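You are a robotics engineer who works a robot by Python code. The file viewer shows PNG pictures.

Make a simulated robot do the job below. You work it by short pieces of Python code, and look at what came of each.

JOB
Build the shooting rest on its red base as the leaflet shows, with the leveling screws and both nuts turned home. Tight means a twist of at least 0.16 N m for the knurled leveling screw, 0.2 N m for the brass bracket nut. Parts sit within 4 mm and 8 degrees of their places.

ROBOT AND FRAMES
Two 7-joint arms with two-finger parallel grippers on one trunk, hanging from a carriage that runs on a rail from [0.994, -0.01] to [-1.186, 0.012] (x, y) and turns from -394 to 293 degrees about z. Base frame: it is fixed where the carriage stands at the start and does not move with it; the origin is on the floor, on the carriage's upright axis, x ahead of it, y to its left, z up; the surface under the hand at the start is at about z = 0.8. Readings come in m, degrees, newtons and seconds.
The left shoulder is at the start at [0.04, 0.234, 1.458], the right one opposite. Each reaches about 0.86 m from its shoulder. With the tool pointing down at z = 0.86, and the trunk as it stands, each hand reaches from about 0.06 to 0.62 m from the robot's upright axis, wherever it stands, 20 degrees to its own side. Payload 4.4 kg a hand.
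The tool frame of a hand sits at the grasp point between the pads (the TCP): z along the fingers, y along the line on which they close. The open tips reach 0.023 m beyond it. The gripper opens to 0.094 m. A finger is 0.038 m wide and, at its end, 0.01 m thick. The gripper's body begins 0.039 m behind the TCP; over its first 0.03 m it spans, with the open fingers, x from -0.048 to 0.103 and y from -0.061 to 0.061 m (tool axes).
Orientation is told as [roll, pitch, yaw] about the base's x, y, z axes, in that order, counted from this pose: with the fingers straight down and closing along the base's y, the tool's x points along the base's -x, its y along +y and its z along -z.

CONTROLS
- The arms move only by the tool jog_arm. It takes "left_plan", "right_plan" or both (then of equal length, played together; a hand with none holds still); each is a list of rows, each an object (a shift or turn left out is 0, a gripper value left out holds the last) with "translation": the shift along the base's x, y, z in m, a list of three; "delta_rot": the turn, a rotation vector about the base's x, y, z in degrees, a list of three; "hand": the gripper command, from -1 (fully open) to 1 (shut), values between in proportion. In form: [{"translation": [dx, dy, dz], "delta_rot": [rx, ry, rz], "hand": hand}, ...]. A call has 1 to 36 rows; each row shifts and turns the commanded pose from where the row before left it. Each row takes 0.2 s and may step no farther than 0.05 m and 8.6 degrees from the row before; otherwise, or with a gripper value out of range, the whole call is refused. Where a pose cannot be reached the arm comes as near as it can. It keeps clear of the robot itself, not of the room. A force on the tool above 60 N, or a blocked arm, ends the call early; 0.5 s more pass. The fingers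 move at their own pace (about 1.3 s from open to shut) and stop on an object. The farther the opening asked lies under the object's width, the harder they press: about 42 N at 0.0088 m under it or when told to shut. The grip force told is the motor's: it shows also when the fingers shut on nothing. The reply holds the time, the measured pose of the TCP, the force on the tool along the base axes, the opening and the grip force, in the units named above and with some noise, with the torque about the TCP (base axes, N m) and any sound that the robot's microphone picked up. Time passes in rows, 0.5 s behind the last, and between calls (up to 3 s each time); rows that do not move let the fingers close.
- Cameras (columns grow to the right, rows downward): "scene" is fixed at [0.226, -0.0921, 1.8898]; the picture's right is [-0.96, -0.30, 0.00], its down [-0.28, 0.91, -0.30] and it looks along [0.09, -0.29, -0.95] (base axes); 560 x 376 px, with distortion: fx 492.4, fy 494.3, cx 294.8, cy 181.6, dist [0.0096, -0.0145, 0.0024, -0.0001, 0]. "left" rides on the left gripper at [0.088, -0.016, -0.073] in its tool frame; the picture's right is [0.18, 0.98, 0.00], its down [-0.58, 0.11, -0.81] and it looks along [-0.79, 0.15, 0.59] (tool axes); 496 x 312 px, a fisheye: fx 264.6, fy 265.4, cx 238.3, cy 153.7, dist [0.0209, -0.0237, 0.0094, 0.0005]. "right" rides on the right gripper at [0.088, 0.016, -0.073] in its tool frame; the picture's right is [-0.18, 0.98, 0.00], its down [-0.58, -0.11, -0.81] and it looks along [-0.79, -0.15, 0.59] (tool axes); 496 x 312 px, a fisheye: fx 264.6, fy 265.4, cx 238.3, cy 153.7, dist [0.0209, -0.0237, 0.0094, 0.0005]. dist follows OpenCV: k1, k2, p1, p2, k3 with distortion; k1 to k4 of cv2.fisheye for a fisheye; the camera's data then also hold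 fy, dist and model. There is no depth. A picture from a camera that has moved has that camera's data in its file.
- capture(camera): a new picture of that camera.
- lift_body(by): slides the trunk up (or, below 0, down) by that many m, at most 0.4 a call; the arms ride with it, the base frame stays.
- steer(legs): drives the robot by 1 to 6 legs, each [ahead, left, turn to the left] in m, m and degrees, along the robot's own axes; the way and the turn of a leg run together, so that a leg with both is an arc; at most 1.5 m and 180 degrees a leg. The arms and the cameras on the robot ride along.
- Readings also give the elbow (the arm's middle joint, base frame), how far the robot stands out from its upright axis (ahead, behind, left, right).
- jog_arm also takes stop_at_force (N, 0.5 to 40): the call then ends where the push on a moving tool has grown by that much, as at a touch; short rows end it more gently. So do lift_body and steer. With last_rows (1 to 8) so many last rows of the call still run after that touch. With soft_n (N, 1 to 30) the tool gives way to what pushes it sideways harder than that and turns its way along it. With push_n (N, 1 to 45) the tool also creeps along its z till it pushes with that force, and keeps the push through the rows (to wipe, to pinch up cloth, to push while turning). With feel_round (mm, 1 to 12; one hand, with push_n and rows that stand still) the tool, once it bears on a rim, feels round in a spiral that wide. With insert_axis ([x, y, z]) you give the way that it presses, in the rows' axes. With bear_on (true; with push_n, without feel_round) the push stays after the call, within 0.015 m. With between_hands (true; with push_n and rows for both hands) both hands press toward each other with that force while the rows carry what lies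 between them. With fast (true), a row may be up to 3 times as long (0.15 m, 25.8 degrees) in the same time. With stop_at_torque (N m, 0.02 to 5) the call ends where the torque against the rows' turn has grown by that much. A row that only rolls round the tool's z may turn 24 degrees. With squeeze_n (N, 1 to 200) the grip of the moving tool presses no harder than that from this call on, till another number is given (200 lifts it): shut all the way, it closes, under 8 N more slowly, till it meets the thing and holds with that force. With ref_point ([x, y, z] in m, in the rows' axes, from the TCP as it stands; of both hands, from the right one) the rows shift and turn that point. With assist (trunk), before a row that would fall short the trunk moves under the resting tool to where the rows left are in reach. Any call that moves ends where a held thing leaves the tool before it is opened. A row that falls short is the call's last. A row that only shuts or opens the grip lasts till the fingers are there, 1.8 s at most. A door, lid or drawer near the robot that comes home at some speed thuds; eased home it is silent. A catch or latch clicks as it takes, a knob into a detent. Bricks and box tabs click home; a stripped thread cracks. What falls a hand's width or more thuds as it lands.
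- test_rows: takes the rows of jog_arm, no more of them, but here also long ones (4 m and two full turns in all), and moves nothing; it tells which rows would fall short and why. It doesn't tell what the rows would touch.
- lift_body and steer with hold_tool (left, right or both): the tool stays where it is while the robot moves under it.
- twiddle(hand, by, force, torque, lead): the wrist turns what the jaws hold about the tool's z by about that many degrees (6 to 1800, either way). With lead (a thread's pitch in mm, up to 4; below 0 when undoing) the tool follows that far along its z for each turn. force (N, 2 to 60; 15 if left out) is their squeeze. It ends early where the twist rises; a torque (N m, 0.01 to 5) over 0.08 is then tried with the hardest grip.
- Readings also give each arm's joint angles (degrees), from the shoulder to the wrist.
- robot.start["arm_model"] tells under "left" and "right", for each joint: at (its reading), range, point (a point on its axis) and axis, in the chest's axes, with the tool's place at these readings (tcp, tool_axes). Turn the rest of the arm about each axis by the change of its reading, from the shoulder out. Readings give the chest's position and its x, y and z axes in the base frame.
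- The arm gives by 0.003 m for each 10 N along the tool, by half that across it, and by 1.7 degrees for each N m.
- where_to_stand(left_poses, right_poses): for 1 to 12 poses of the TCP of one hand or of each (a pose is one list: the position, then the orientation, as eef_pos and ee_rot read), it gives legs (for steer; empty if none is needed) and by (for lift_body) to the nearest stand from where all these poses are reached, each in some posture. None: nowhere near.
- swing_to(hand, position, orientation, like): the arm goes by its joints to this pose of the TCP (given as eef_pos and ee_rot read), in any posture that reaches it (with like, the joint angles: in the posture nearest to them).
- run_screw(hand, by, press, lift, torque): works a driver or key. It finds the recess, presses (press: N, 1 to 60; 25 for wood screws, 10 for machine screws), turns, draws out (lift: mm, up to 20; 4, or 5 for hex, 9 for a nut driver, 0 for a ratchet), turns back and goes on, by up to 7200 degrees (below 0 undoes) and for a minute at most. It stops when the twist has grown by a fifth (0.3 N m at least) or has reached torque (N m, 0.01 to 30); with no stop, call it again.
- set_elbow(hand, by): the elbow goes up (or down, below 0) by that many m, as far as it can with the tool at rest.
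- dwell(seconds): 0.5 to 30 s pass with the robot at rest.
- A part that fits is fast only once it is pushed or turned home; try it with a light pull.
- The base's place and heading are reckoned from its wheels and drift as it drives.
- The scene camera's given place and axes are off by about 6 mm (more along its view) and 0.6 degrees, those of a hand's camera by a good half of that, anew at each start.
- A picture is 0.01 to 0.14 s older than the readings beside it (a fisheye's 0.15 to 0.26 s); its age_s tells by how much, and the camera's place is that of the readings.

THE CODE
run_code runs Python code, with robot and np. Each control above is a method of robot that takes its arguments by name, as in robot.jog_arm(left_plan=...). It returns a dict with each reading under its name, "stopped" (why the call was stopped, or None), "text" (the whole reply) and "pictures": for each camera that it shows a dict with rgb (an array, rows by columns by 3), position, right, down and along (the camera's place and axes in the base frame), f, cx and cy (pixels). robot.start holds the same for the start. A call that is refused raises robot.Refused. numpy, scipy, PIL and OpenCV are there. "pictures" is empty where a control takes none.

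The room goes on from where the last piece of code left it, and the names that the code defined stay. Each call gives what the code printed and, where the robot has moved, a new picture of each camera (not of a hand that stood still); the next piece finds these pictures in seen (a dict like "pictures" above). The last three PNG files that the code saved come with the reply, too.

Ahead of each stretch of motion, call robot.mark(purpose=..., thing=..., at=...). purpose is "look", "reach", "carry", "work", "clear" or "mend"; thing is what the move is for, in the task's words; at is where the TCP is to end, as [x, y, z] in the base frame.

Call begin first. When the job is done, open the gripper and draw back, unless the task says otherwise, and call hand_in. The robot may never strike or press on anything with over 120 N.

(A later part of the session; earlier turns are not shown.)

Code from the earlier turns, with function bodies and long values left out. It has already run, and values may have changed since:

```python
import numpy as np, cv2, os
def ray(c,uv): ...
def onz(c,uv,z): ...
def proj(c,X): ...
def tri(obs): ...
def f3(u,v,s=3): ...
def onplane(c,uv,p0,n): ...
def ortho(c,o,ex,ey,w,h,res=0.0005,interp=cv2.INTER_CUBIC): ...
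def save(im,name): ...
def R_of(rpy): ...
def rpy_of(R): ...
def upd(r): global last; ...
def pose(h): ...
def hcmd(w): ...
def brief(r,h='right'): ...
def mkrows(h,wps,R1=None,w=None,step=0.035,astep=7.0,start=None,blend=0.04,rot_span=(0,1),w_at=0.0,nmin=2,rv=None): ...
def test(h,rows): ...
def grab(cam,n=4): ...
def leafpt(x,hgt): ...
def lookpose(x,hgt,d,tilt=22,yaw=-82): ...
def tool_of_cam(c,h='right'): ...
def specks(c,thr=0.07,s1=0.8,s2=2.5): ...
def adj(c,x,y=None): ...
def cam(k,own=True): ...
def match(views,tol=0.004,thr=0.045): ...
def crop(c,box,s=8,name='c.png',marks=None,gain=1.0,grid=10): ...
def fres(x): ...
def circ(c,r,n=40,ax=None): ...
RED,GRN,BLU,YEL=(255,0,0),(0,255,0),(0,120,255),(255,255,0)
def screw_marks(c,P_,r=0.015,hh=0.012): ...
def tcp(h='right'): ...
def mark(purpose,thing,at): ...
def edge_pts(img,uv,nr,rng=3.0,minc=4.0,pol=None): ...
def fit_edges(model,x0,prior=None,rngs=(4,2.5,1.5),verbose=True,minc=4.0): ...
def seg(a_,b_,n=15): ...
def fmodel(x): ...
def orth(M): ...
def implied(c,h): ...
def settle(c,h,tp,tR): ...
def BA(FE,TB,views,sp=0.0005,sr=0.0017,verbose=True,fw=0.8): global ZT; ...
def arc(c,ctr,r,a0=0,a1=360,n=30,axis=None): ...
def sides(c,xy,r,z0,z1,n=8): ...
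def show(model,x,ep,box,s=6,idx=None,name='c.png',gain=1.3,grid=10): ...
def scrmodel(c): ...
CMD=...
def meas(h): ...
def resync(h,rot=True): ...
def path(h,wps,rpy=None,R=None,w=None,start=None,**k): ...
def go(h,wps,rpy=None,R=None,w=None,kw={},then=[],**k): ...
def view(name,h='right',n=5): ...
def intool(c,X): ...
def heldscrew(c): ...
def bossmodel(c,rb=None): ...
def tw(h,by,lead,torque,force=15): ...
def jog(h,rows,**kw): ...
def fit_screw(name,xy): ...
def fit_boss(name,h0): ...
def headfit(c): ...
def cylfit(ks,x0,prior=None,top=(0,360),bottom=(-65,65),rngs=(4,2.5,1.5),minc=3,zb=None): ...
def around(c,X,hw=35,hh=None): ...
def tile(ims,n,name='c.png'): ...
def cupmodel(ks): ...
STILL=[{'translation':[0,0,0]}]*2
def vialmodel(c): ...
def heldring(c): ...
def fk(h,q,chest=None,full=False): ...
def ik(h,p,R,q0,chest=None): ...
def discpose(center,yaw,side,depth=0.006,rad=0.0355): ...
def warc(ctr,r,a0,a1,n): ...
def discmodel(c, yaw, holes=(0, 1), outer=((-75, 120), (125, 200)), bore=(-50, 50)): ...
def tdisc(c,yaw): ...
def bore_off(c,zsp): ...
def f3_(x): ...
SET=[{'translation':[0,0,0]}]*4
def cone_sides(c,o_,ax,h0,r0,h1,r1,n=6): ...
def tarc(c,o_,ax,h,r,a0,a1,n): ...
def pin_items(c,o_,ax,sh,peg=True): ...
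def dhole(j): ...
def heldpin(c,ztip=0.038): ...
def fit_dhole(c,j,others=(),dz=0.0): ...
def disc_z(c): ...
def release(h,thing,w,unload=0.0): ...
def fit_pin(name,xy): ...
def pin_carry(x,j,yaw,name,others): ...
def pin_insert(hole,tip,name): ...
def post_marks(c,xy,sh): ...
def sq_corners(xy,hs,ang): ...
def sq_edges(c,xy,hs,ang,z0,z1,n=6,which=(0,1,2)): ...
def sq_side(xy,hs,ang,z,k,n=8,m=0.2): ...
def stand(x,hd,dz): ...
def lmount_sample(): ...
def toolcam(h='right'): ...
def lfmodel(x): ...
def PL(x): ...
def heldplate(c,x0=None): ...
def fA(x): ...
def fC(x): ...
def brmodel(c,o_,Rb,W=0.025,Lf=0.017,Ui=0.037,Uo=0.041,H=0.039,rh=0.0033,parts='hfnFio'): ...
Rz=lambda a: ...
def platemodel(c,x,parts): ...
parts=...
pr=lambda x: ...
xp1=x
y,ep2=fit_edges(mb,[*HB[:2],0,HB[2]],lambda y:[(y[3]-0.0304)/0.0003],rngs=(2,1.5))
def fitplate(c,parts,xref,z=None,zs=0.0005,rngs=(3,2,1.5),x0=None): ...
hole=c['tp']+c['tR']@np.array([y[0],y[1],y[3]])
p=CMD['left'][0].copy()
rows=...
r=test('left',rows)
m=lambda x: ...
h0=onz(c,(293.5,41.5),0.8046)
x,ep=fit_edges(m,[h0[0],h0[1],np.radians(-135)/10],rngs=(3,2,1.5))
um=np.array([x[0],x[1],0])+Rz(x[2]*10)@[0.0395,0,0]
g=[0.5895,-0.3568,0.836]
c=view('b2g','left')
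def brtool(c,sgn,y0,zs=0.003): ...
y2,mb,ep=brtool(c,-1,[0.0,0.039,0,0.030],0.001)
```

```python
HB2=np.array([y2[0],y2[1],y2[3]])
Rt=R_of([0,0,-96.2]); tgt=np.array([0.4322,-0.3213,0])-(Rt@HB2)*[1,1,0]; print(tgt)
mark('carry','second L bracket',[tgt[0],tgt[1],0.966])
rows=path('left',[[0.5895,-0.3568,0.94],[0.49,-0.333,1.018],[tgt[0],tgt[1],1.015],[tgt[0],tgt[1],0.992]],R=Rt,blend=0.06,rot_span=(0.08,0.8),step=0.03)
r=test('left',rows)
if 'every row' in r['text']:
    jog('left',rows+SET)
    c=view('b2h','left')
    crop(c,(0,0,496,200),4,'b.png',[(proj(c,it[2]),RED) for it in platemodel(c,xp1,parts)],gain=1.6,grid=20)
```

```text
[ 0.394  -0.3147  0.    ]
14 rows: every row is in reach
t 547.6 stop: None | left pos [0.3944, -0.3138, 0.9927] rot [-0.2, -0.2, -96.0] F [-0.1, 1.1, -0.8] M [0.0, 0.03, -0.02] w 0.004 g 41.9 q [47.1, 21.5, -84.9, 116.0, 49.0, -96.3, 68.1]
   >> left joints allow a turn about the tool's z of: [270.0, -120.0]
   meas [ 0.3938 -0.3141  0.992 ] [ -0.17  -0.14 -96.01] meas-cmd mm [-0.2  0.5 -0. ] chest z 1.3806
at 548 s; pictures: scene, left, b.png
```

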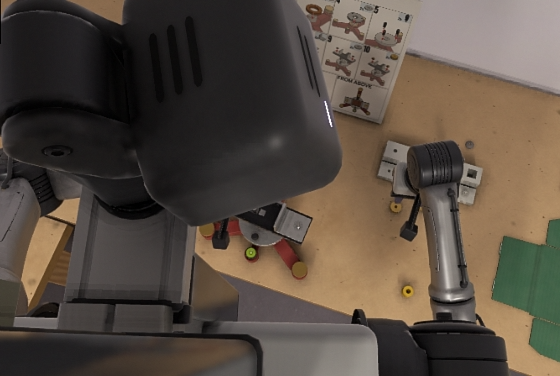

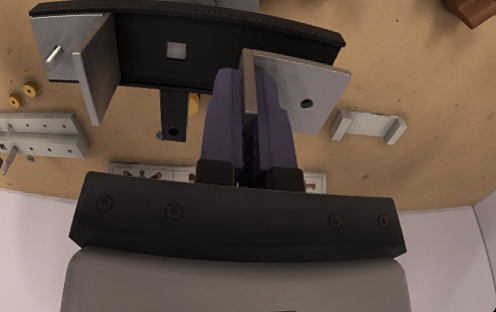

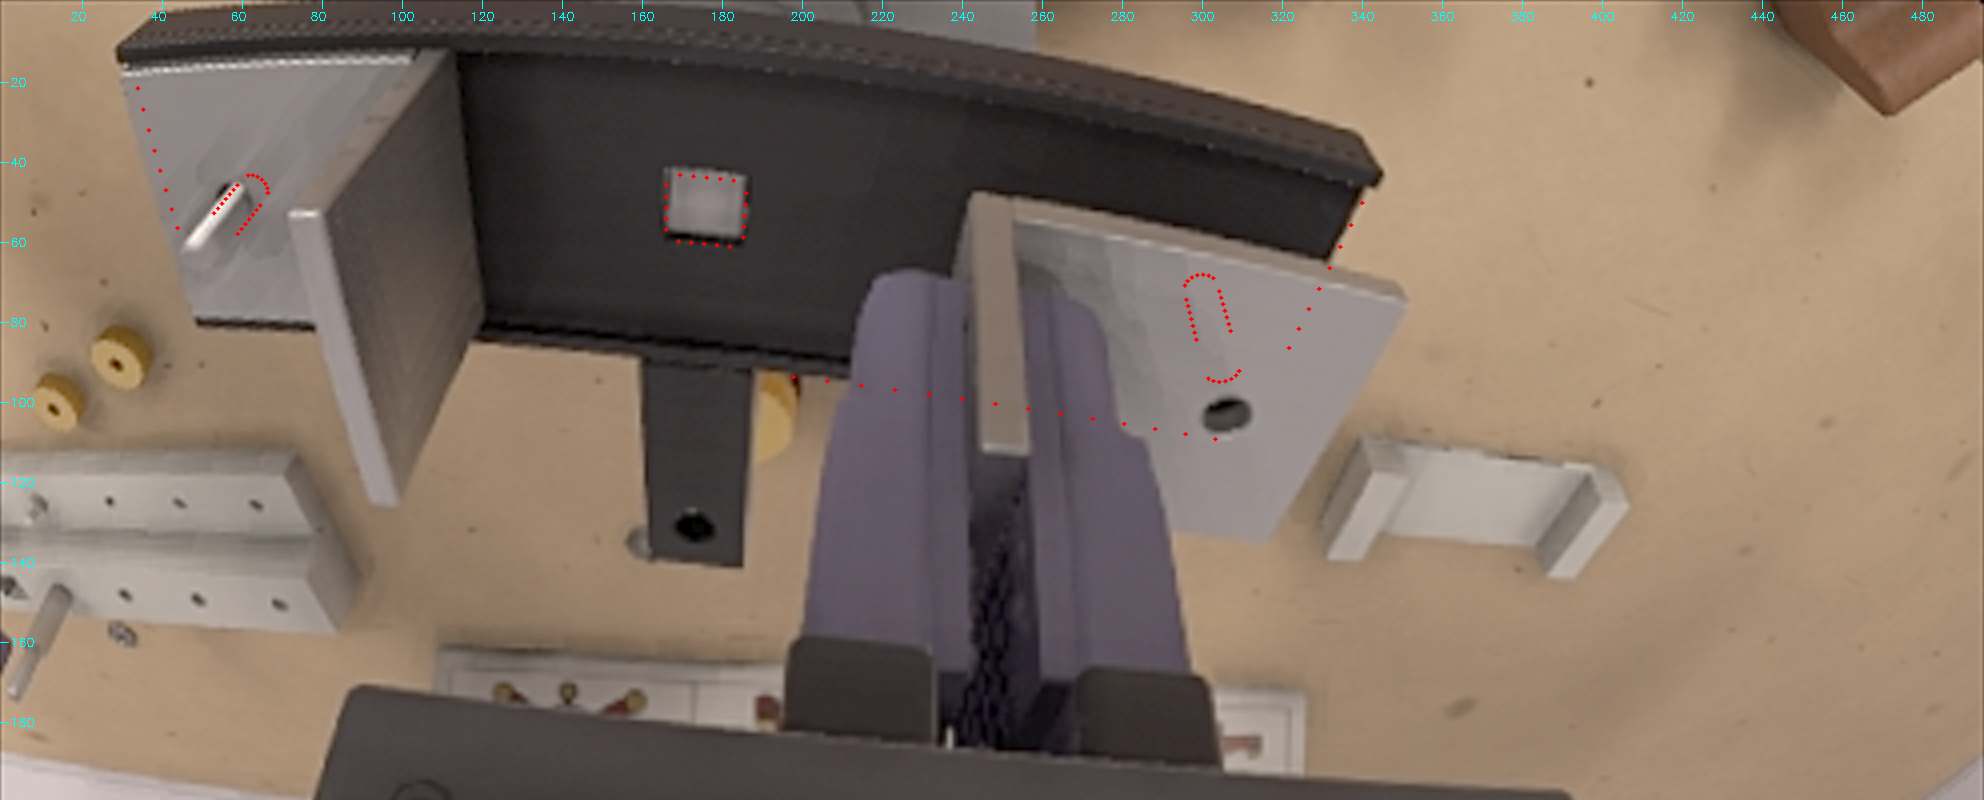

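```python
def plate2(c,x,D,parts):
    o_=np.array(x[:3]); Rr=Rz(x[3]*10); s,rs,hs,hL,hw,hl,tb,wi=D; img=c['rgb']
    Q=lambda u,v,z:o_+Rr@np.array([u,v,z]); out=platemodel(c,np.r_[x[:4],D[:6]],parts)
    for p in parts:
        if p[0]=='nb': out.append((img,c,*seg(Q(p[1],hw,-tb),Q(p[2],hw,-tb),12)))
        if p[0]=='nl': out.append((img,c,*seg(Q(p[1],wi,hl),Q(p[2],wi,hl),12)))
    return out
views={'b1h':[('stud',-1,0.002,0.010),('base',-1),('stud',1,0.002,0.012),('base',1),('top',1),('end',-1,0.02,-0.008),('end',1,0.022,-0.008),('far',0.016,0.09),('nb',0.05,0.09),('nl',0.01,0.09)],
 'b1i':[('stud',1,0.002,0.012),('base',1),('top',1),('end',-1,0.022,0.014),('end',1,0.02,-0.008),('far',0.016,0.09),('nb',-0.09,-0.05),('nb',0.05,0.09),('nl',-0.09,0.09)],
 'b2h':[('end',1,0.022,0.008),('far',-0.036,-0.014),('far',0.018,0.03),('nb',0.05,0.092),('nb',-0.09,-0.06),('nl',-0.03,0.09)]}
cs={k:cam(k) for k in views}
def m(x):
    out=[]
    for i,k in enumerate(views): out+=plate2(cs[k],x[8+4*i:12+4*i],x[:8],views[k])
    return out
x0=np.r_[xp1[4:10],0.008,0.026,xp1[:4],0.3546,-0.313,0.9311,-0.0112,0.3555,-0.3122,0.930,-0.011]
pr=lambda x:[(x[0]-0.078)/0.0005,(x[3]-0.0955)/0.0004,(x[4]-0.0288)/0.0003,(x[5]-0.003)/0.0003,(x[10]-0.931)/0.0007,(x[14]-0.9315)/0.0007,(x[18]-0.930)/0.0007]
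x,ep=fit_edges(m,x0,pr,rngs=(3,2,1.5),minc=2.5); XPL=x
print('yaws',np.degrees(x[11::4]*10))
c=cs['b2h']; xx=x[16:20]; st=xx[:3]+Rz(xx[3]*10)@[x[0],0,0]
y2,mb,ep2=brtool(c,-1,[HB2[0],HB2[1],0,HB2[2]],0.0003)
hole=c['tp']+c['tR']@np.array([y2[0],y2[1],y2[3]]); print('stud',st,'hole',hole,'stud-hole mm',(st-hole)*1e3)
n=len(m(x)); show(m,x,ep,(20,0,360,120),5,idx=range(n-6,n),name='b.png',gain=1.8)
show(m,x,ep,(120,0,450,130),5,idx=range(10,19),name='a.png',gain=1.8)
```

```text
fit [ 0.0774  0.0026  0.0195  0.0962  0.0286  0.0028  0.0104  0.0256  0.3558 -0.3125  0.9309 -0.0105  0.3546 -0.3138  0.931  -0.0104  0.3556 -0.3123  0.9305
 -0.0104] sd [0.29 0.05 0.19 0.35 0.26 0.33 0.65 0.18 0.18 0.34 0.62 0.1  0.18 0.35 0.48 0.06 0.23 0.37 0.56 0.08] n [14, 7, 14, 7, 7, 6, 8, 14, 12, 12, 14, 7, 7, 8, 8, 14, 12, 12, 12, 7, 14, 10, 12, 3, 12] med px 0.10194485961700683
yaws [-6.0337 -5.9645 -5.9608]
fit [-0.0025  0.0386 -0.0006  0.0321] sd [0.17 0.14 0.41 0.23] n [24, 16, 12, 2] med px 0.10476250101051886
yaw in tool -0.3516007229077387
stud [ 0.4326 -0.3204  0.9305] hole [ 0.432  -0.3213  0.9598] stud-hole mm [  0.6228   0.9064 -29.3246]
at 548 s; pictures: b.png, a.png
```

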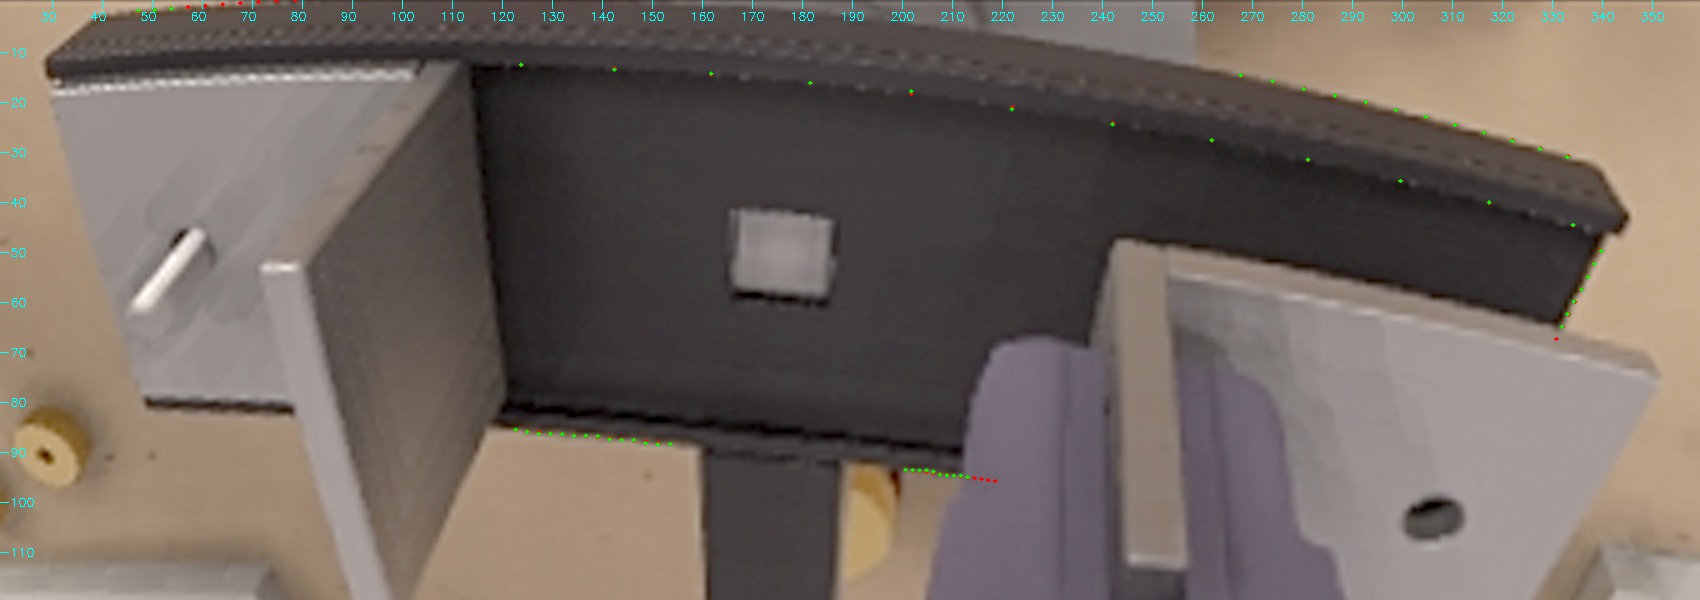

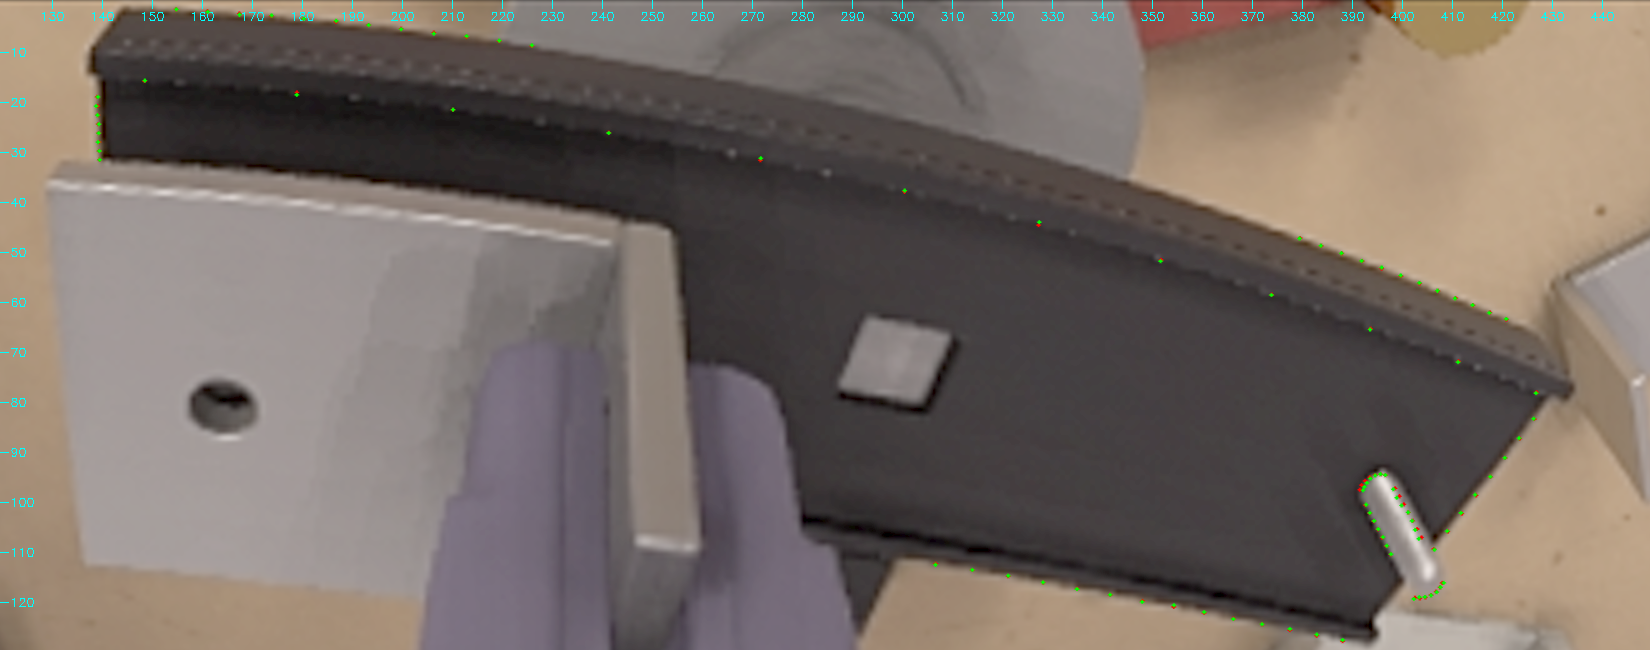

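```python
rows=[{'translation':[0.0006,0.0007,-0.002],'delta_rot':[0,0,0.3]}]+[{'translation':[0,0,-0.003]}]*10
r=jog('left',rows,stop_at_force=5)
c=view('b2j','left')
crop(c,(0,0,496,200),4,'b.png',gain=1.6,grid=20)
```

```text
t 550.4 stop: stopped in row 11 (left hand): the force on the tool changed by as much as was asked; the commanded pose now lies on the row's line, as far along as the tool got | left pos [0.3959, -0.3127, 0.9679] rot [-0.2, -0.2, -96.0] F [-0.8, -0.1, 1.1] M [0.04, 0.02, 0.01] w 0.004 g 42.0 q [46.0, 21.8, -87.0, 113.3, 47.1, -93.0, 67.1]
   >> left joints allow a turn about the tool's z of: [270.0, -140.0]
   meas [ 0.3945 -0.3133  0.9671] [ -0.18  -0.17 -96.03] meas-cmd mm [-0.1  0.7  0. ] chest z 1.3799
at 550 s; pictures: scene, left, b.png
```

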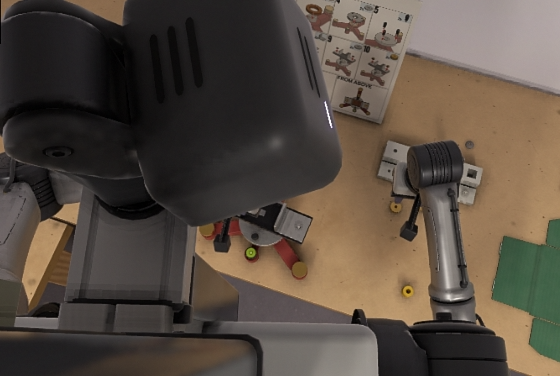

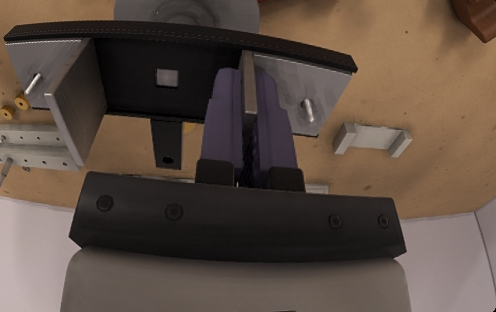

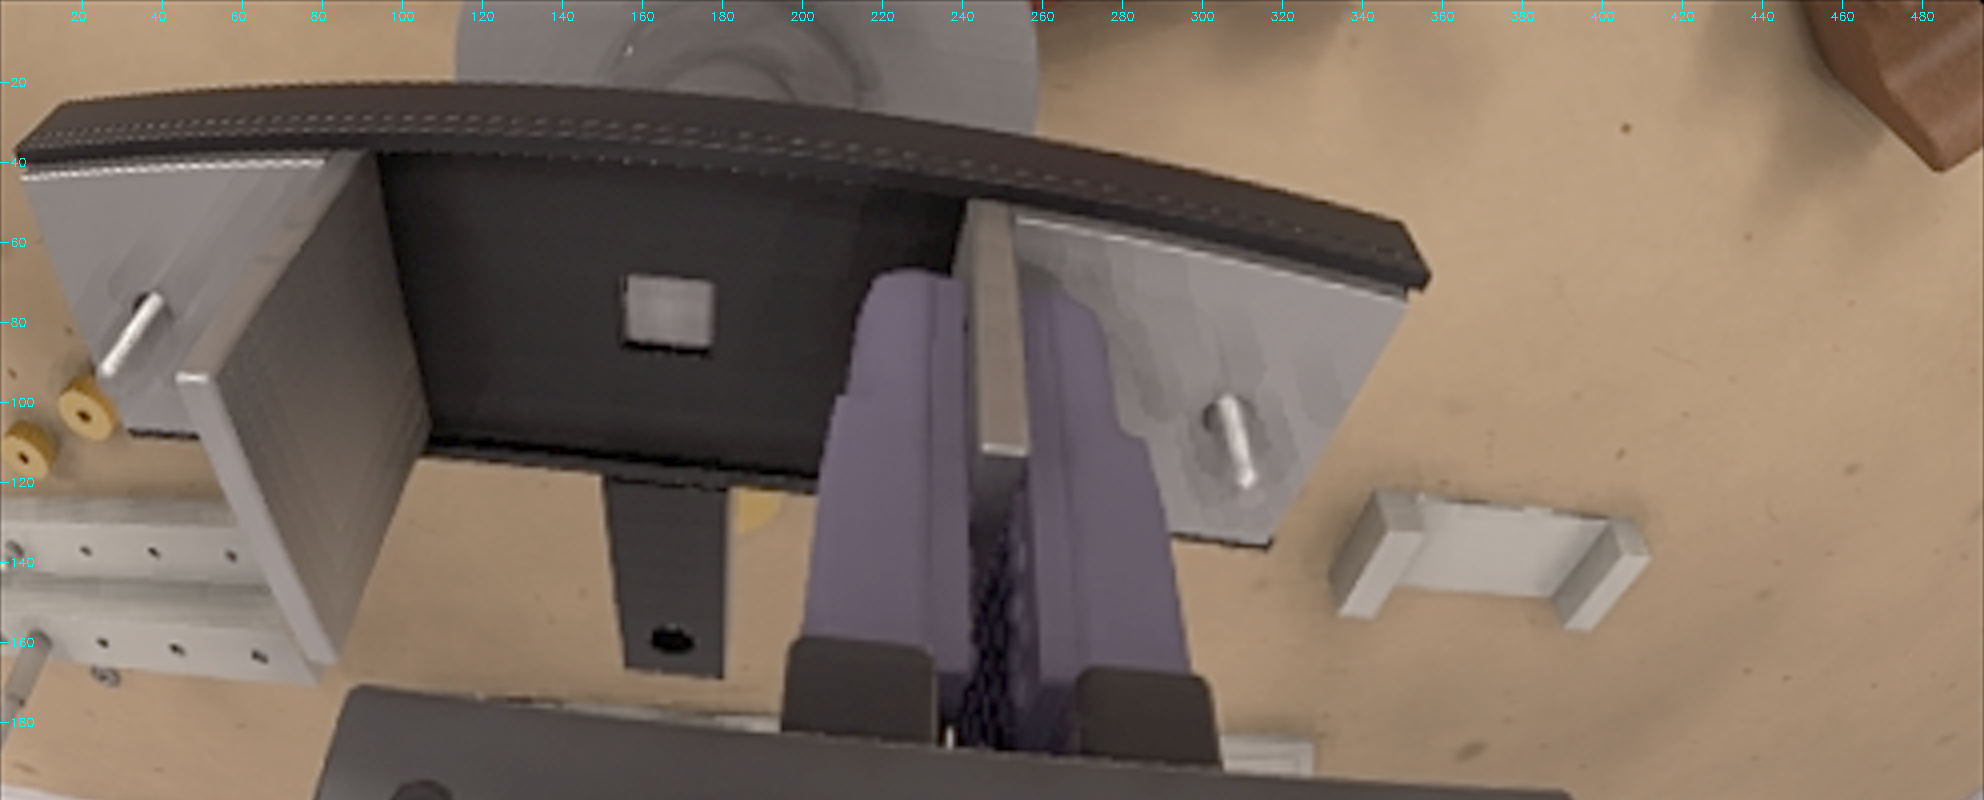

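```python
c=cam('b2a'); print(c['w'])
crop(c,(140,50,360,210),7,'a.png',gain=1.6)
def on_toolx(c,uv,xx):
    d=ray(c,uv); o_=np.array(c['position']); 
    d=np.array(d).reshape(-1)[-3:]
    ot=intool(c,o_); dt=d@c['tR']; t=(xx-ot[0])/dt[0]; return ot+t*dt
for uv in [(281,77),(289,78),(296,80),(301,84),(304,92),(309,111),(316,115),(322,135),(331,171),(300,175)]:
    q=on_toolx(c,uv,0.019); print(uv,(q*1e3).round(1),'thick',round((q[1]-c['w']/2)*1e3,1))
```

```text
0.0303
(281, 77) [19.  15.9 22.1] thick 0.7
(289, 78) [19.  19.8 22.4] thick 4.6
(296, 80) [19.  23.2 21.9] thick 8.0
(301, 84) [19.  25.2 19.6] thick 10.1
(304, 92) [19.  25.7 14.1] thick 10.6
(309, 111) [19.  25.8  2.1] thick 10.7
(316, 115) [19.  28.7  0.4] thick 13.5
(322, 135) [ 19.   29.1 -10.3] thick 14.0
(331, 171) [ 19.   29.4 -26.7] thick 14.2
(300, 175) [ 19.   17.  -29.6] thick 1.8
at 550 s; pictures: a.png
```

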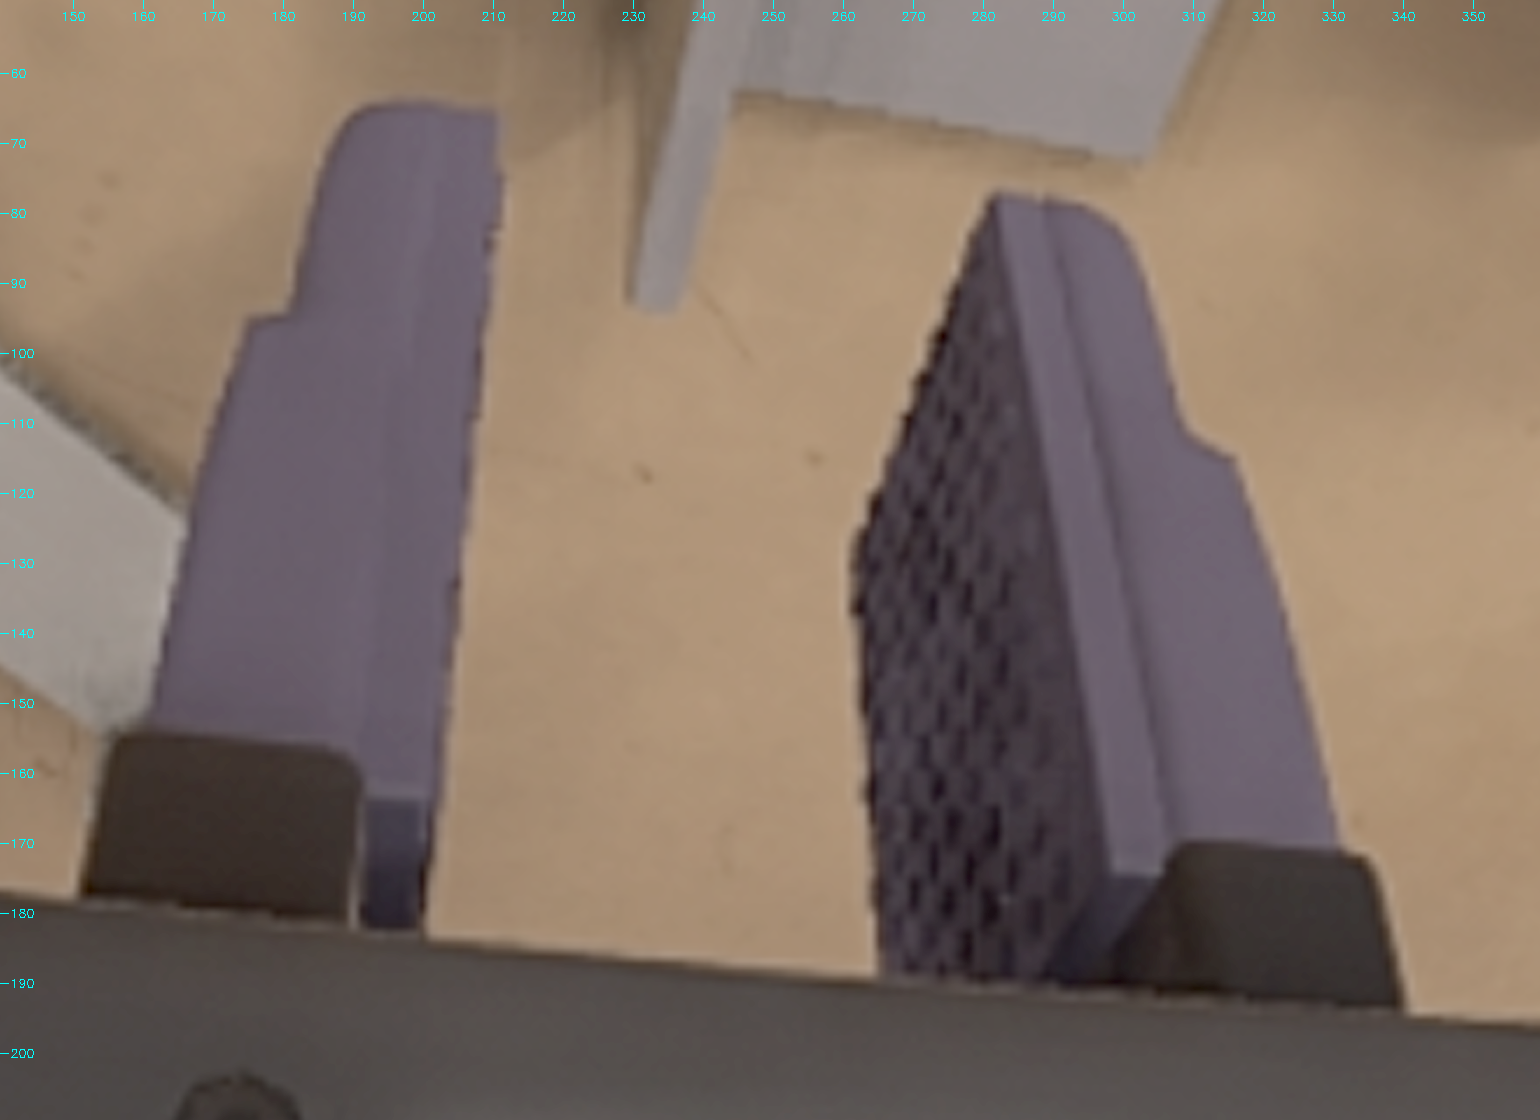

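```python
p=CMD['left'][0].copy()
wp=[0.675,-0.215,0.97]
rows=path('left',[[p[0],p[1],1.03],[0.55,-0.26,1.03],wp],rpy=[0,0,-147],w=0.075,rot_span=(0.15,1),w_at=0.35,blend=0.05)
r=test('left',rows)
if 'every row' in r['text']:
    release('left','second L bracket',0.02)
    mark('clear','second L bracket',wp)
    jog('left',rows+STILL)
    c=view('bag0','left')
    crop(c,(0,0,496,312),3,'b.png',gain=1.3,grid=20)
```

```text
13 rows: every row is in reach
t 551.3 stop: None | left pos [0.3958, -0.3127, 0.9679] rot [-0.2, -0.2, -96.0] F [-1.0, 0.9, -0.2] M [-0.01, 0.02, -0.03] w 0.0201 g 0.0 q [46.0, 21.7, -87.0, 113.3, 47.1, -93.0, 67.1]
   >> left joints allow a turn about the tool's z of: [270.0, -140.0]
   meas [ 0.3944 -0.3133  0.9671] [ -0.17  -0.17 -96.03] meas-cmd mm [-0.2  0.7  0. ] chest z 1.3799
t 554.4 stop: None | left pos [0.6762, -0.2124, 0.9694] rot [0.0, -0.1, -146.9] F [0.0, 0.0, -0.1] M [0.03, -0.03, -0.03] w 0.0748 g 0.1 q [48.8, 69.0, -91.9, 126.1, 52.2, -67.7, -7.9]
   >> left joints allow a turn about the tool's z of: [170.0, -190.0]
   meas [ 0.6758 -0.2121  0.9693] [  -0.04   -0.11 -146.82] meas-cmd mm [ 0.8  2.9 -0.7] chest z 1.38
at 554 s; pictures: scene, left, b.png
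```

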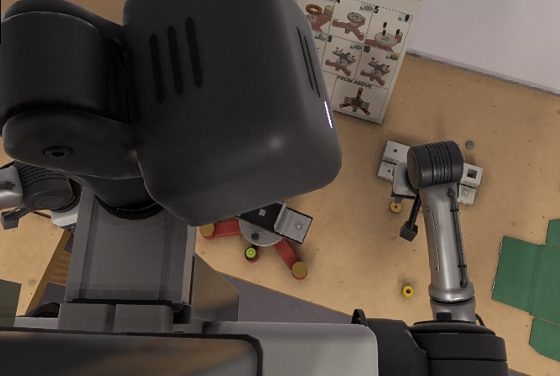

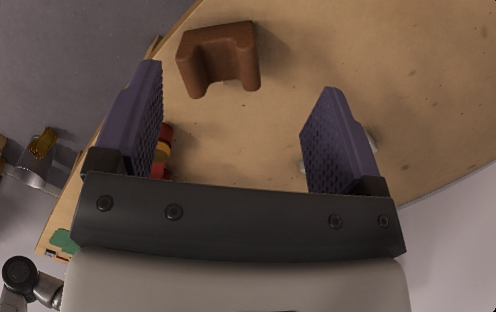

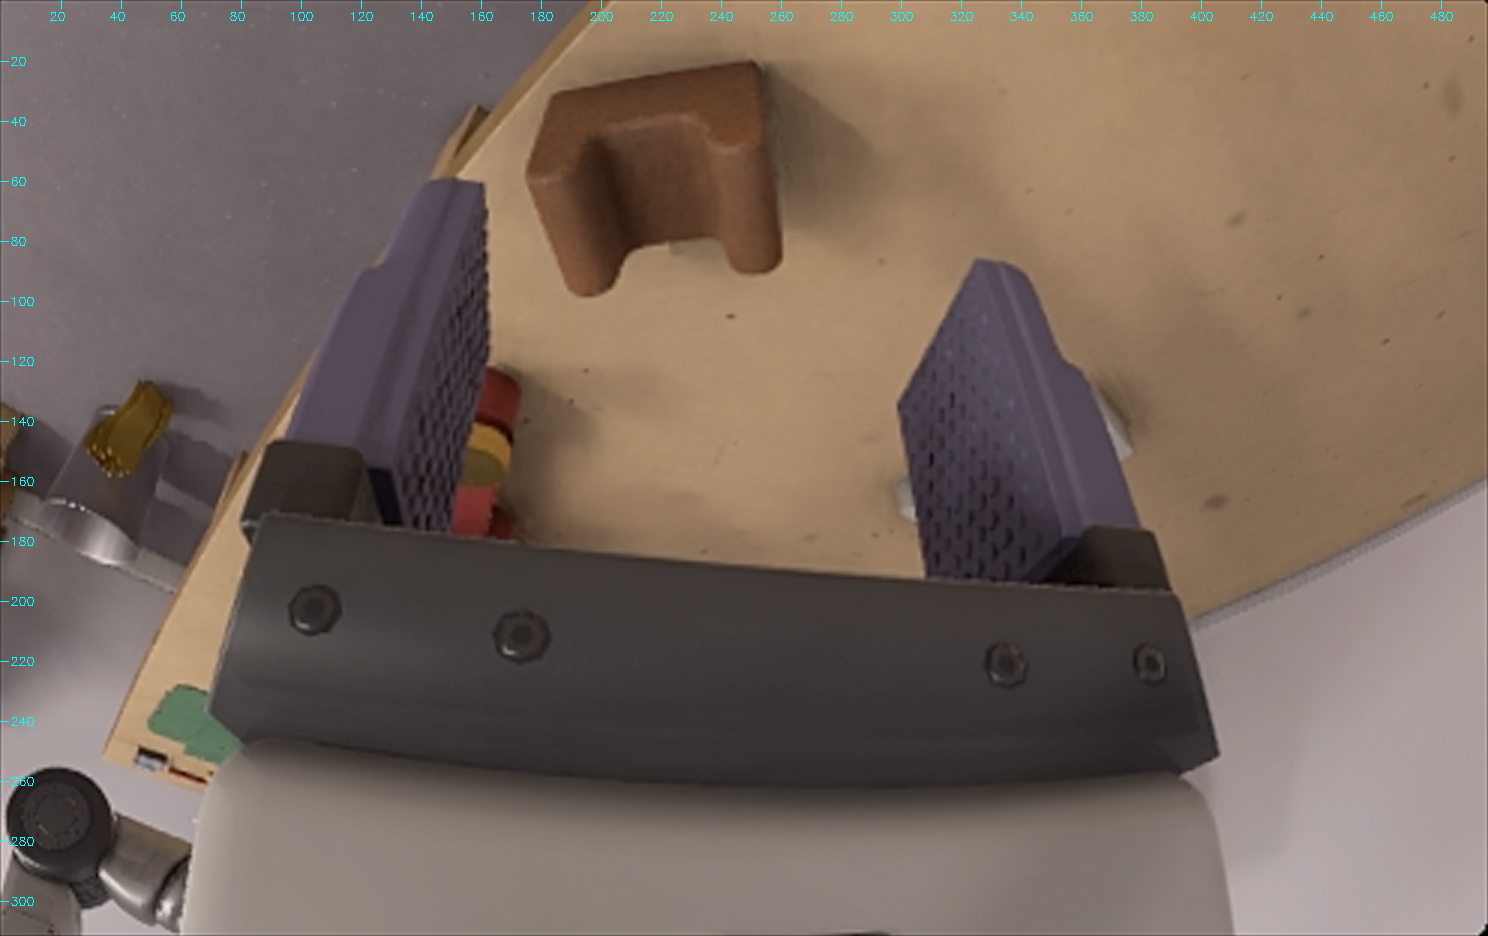

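```python
c=cam('bag0')
print(onz(c,(182,31.5),0.8003),onz(c,(251,20.5),0.8003))
a=crop(c,(165,10,275,110),8,None,gain=1.5); b=crop(cam('b2a'),(360,0,496,100),7,None,gain=1.5); d=crop(cam('b2g'),(386,0,496,170),5,None,gain=1.5)
tile([a,b,d],2,'b.png')
for nm,P,yw in [('w1',[0.299,-0.551,0.8236],-85),('w2',[-0.037,-0.639,0.8236],-20)]:
    print(nm); test('right',path('right',[[P[0],P[1],0.93],P],rpy=[0,0,yw]))
```

```text
[ 0.6086 -0.1984  0.8003] [ 0.6642 -0.2412  0.8003]
w1
13 rows: every row is in reach
w2
13 rows: every row is in reach
at 554 s; pictures: scene, b.png
```

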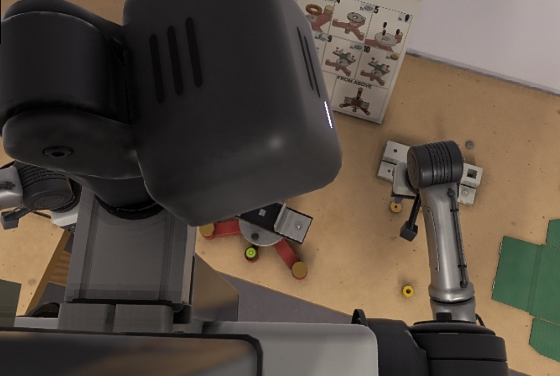

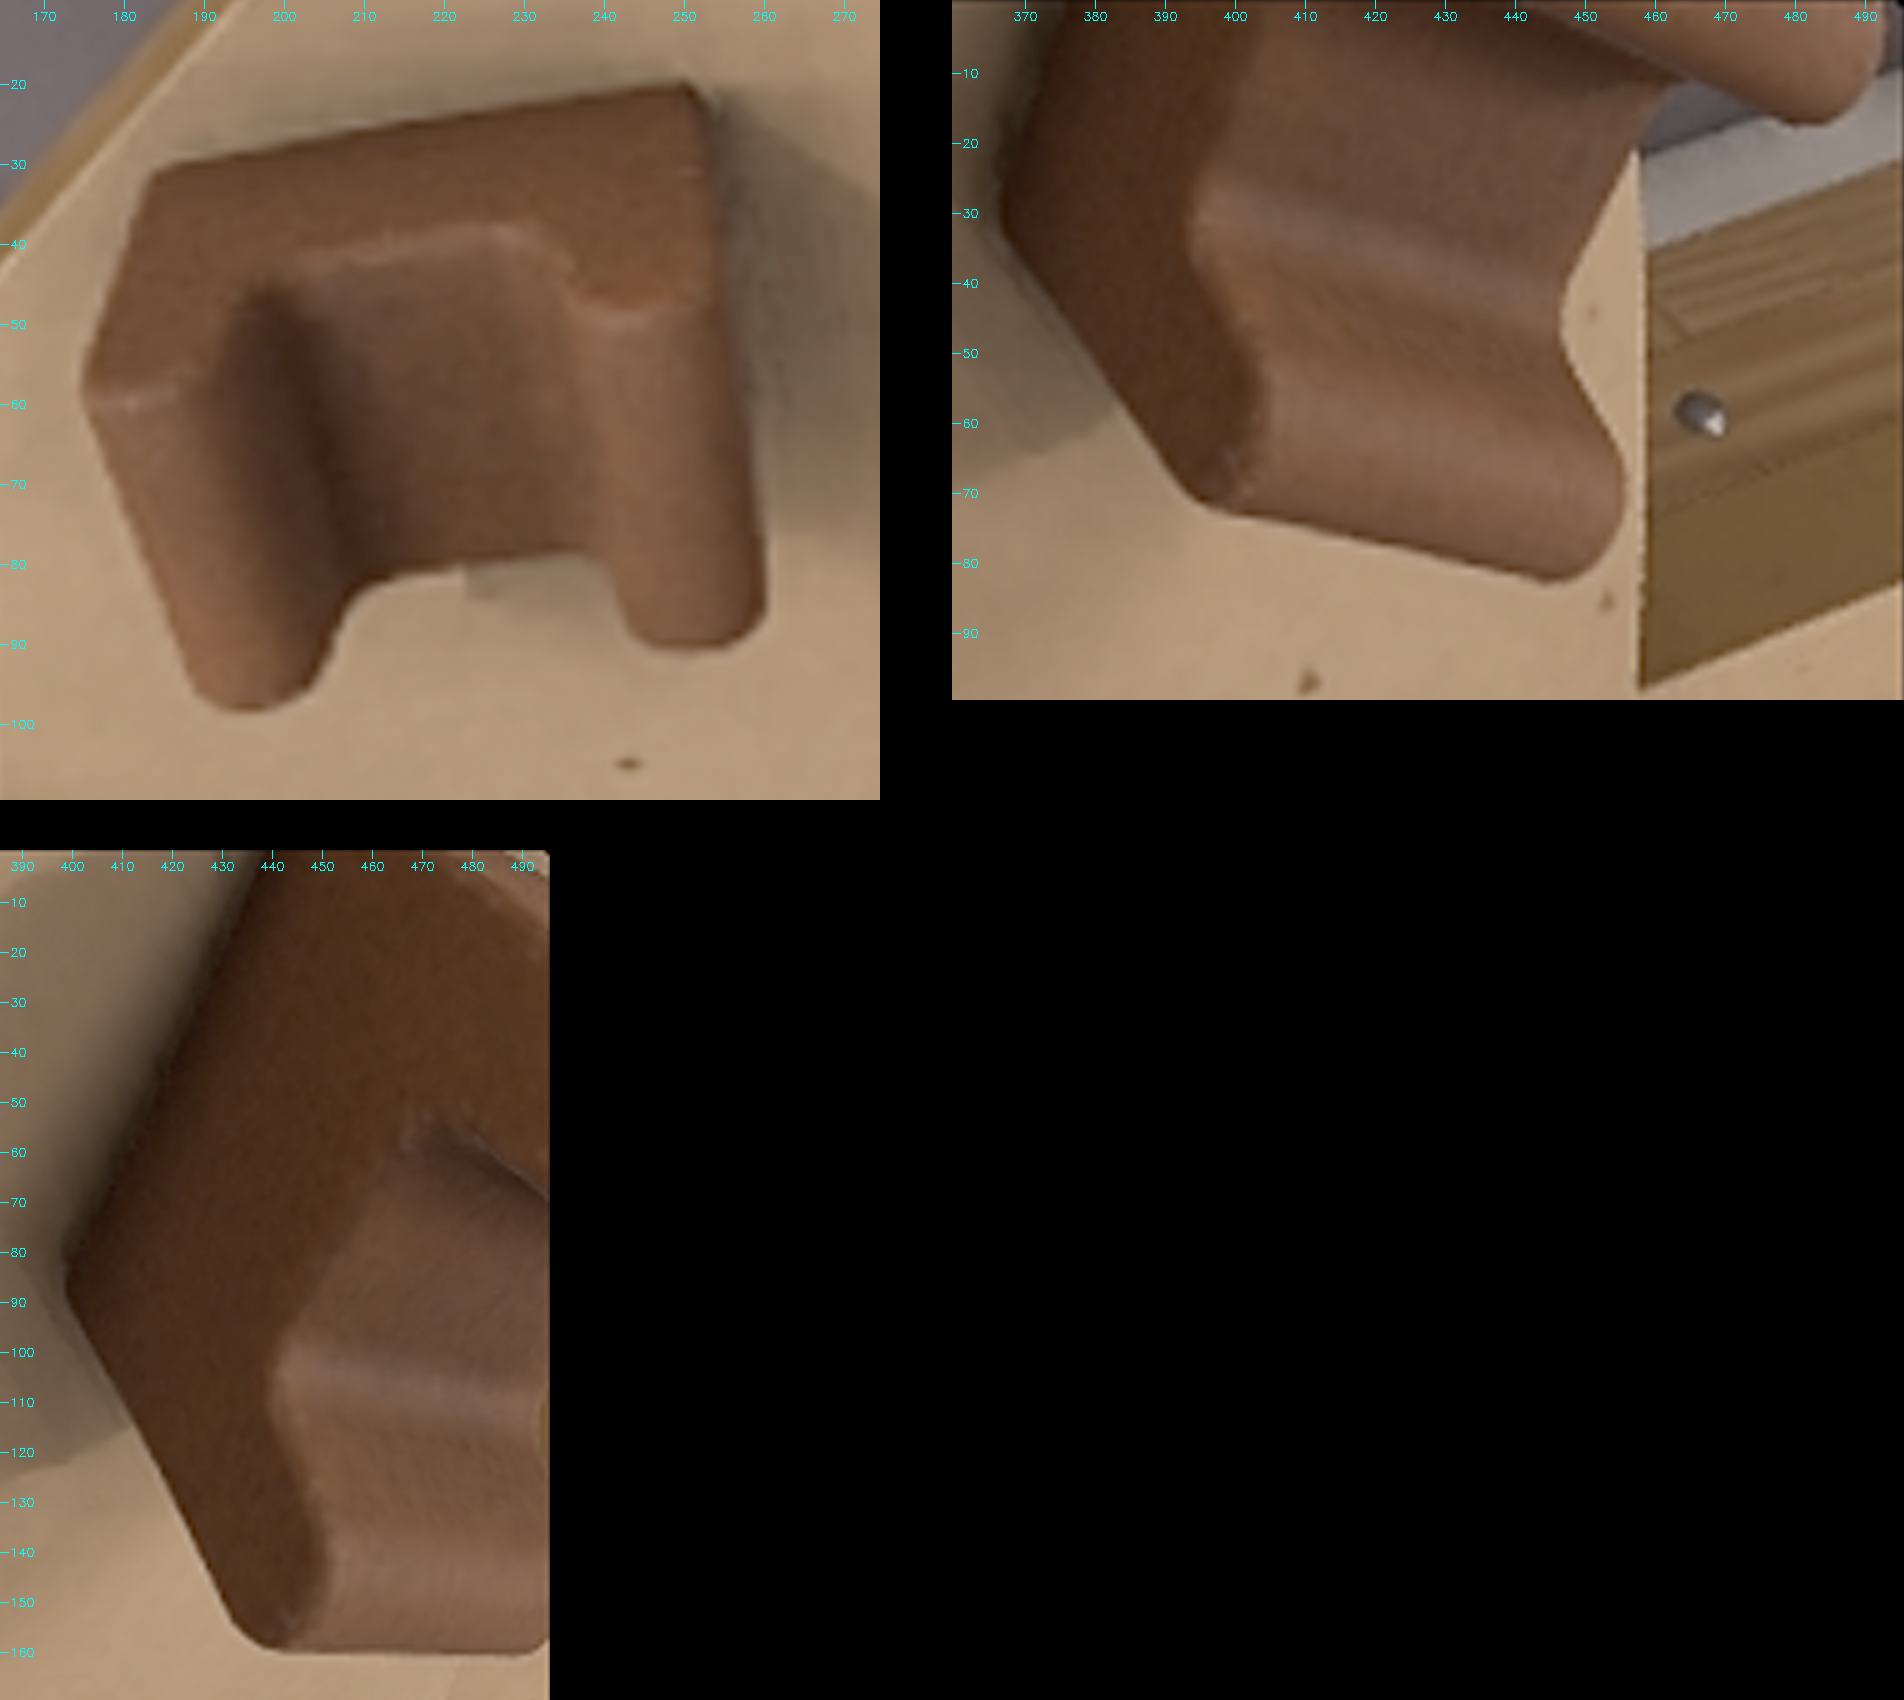

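```python
W1=np.array([0.299,-0.551])
mark('reach','first grey washer',[*W1,0.8236])
go('right',[[*W1,0.90],[*W1,0.853]],rpy=[0,0,-85],w=0.034,blend=0.05,then=SET)
c=view('w1a','right')
crop(c,(120,0,360,160),6,'b.png',[(proj(c,circ([*W1,0.802],0.0095)),RED)],gain=1.2,grid=10)
```

```text
t 557.5 stop: None | right pos [0.2978, -0.5505, 0.853] rot [-0.3, -0.1, -84.8] F [0.2, -0.5, -0.3] M [0.04, 0.01, 0.01] w 0.0335 g 0.1 q [23.3, -0.1, -17.0, 67.1, 6.2, -89.7, 26.5]
   >> right joints allow a turn about the tool's z of: [80.0, -230.0]
   meas [ 0.2983 -0.5509  0.8528] [ -0.29   0.02 -84.72] meas-cmd mm [-0.7  0.1 -0.2] chest z 1.38
at 558 s; pictures: scene, right, b.png
```

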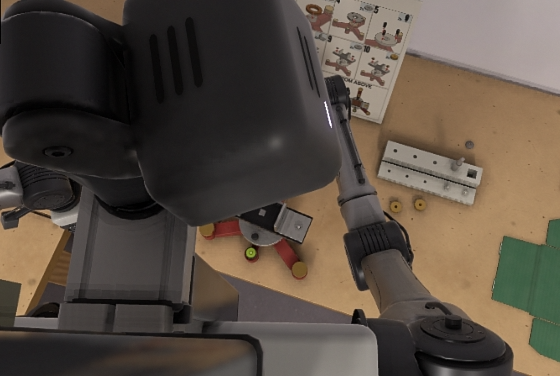

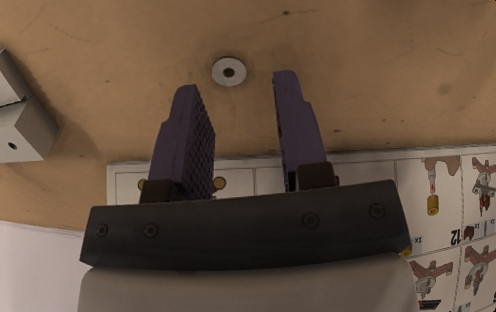

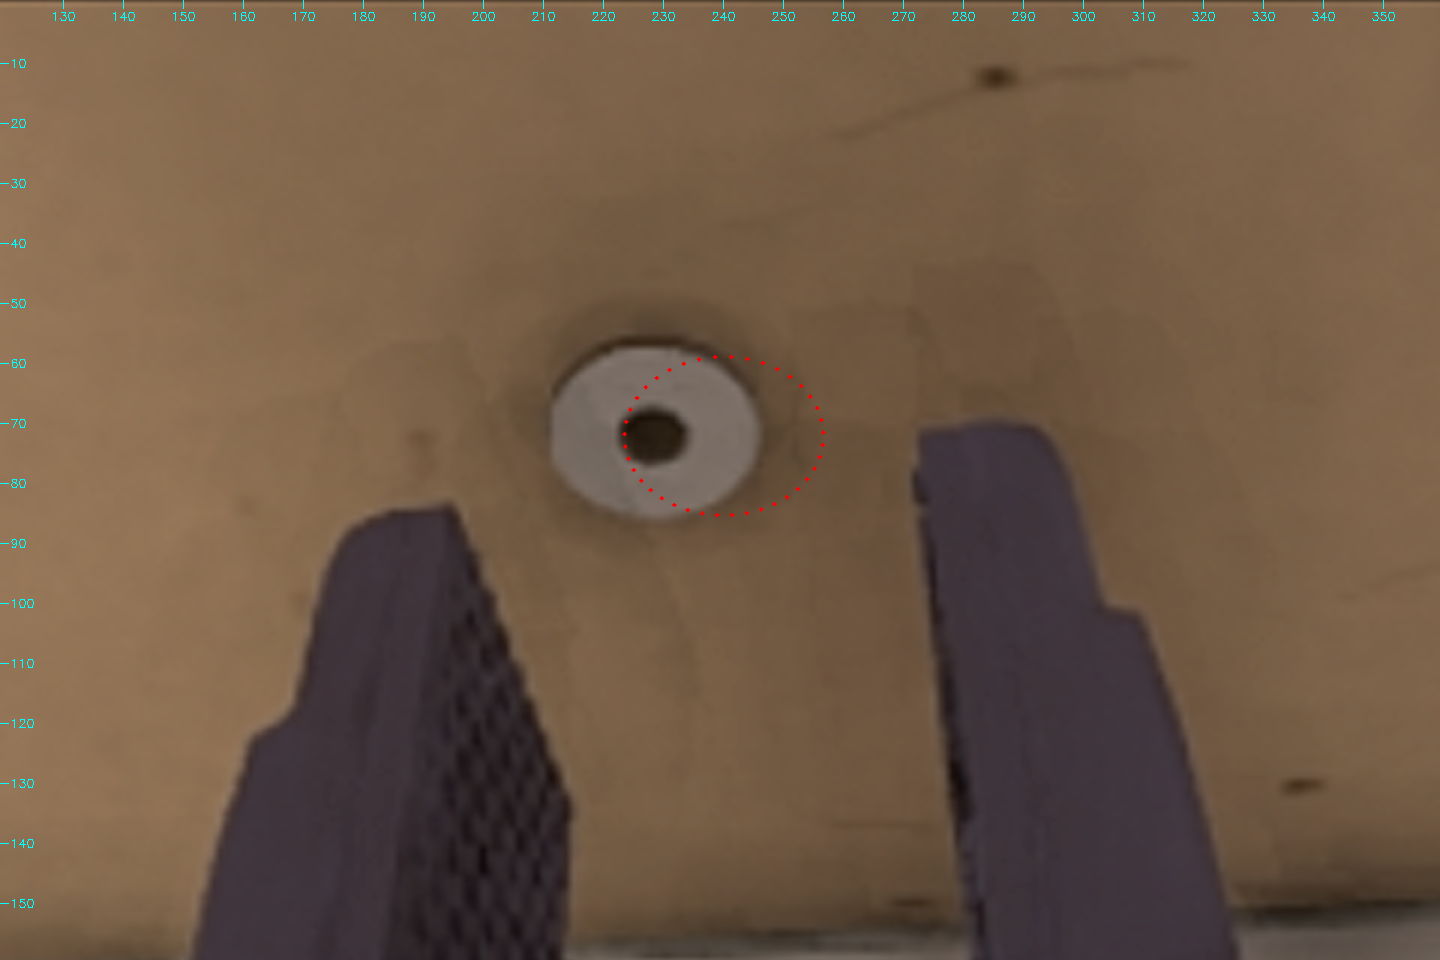

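```python
def fitwasher(c,uv,z=0.8025,R0=0.01,r0=0.0033):
    p=onz(c,uv,z); img=c['rgb']
    m=lambda x:[(img,c,*arc(c,[x[0],x[1],z],x[2],0,360,36)),(img,c,*arc(c,[x[0],x[1],z],x[3],0,360,18))]
    x,ep=fit_edges(m,[p[0],p[1],R0,r0],rngs=(2.5,1.5)); return x,m,ep
c=cam('w1a')
x,m,ep=fitwasher(c,(228.5,72)); xw=x
show(m,x,ep,(200,45,260,100),14,name='b.png',gain=1.6)
# thickness from the near bottom edge
print(onz(c,(228,55),0.8003), onz(c,(228,57),0.8025))
```

```text
fit [ 0.2924 -0.5497  0.01    0.0033] sd [0.05 0.05 0.04 0.05] n [36, 18] med px 0.10331049610032265
[ 0.2933 -0.5394  0.8003] [ 0.2934 -0.5393  0.8025]
at 558 s; pictures: b.png
```

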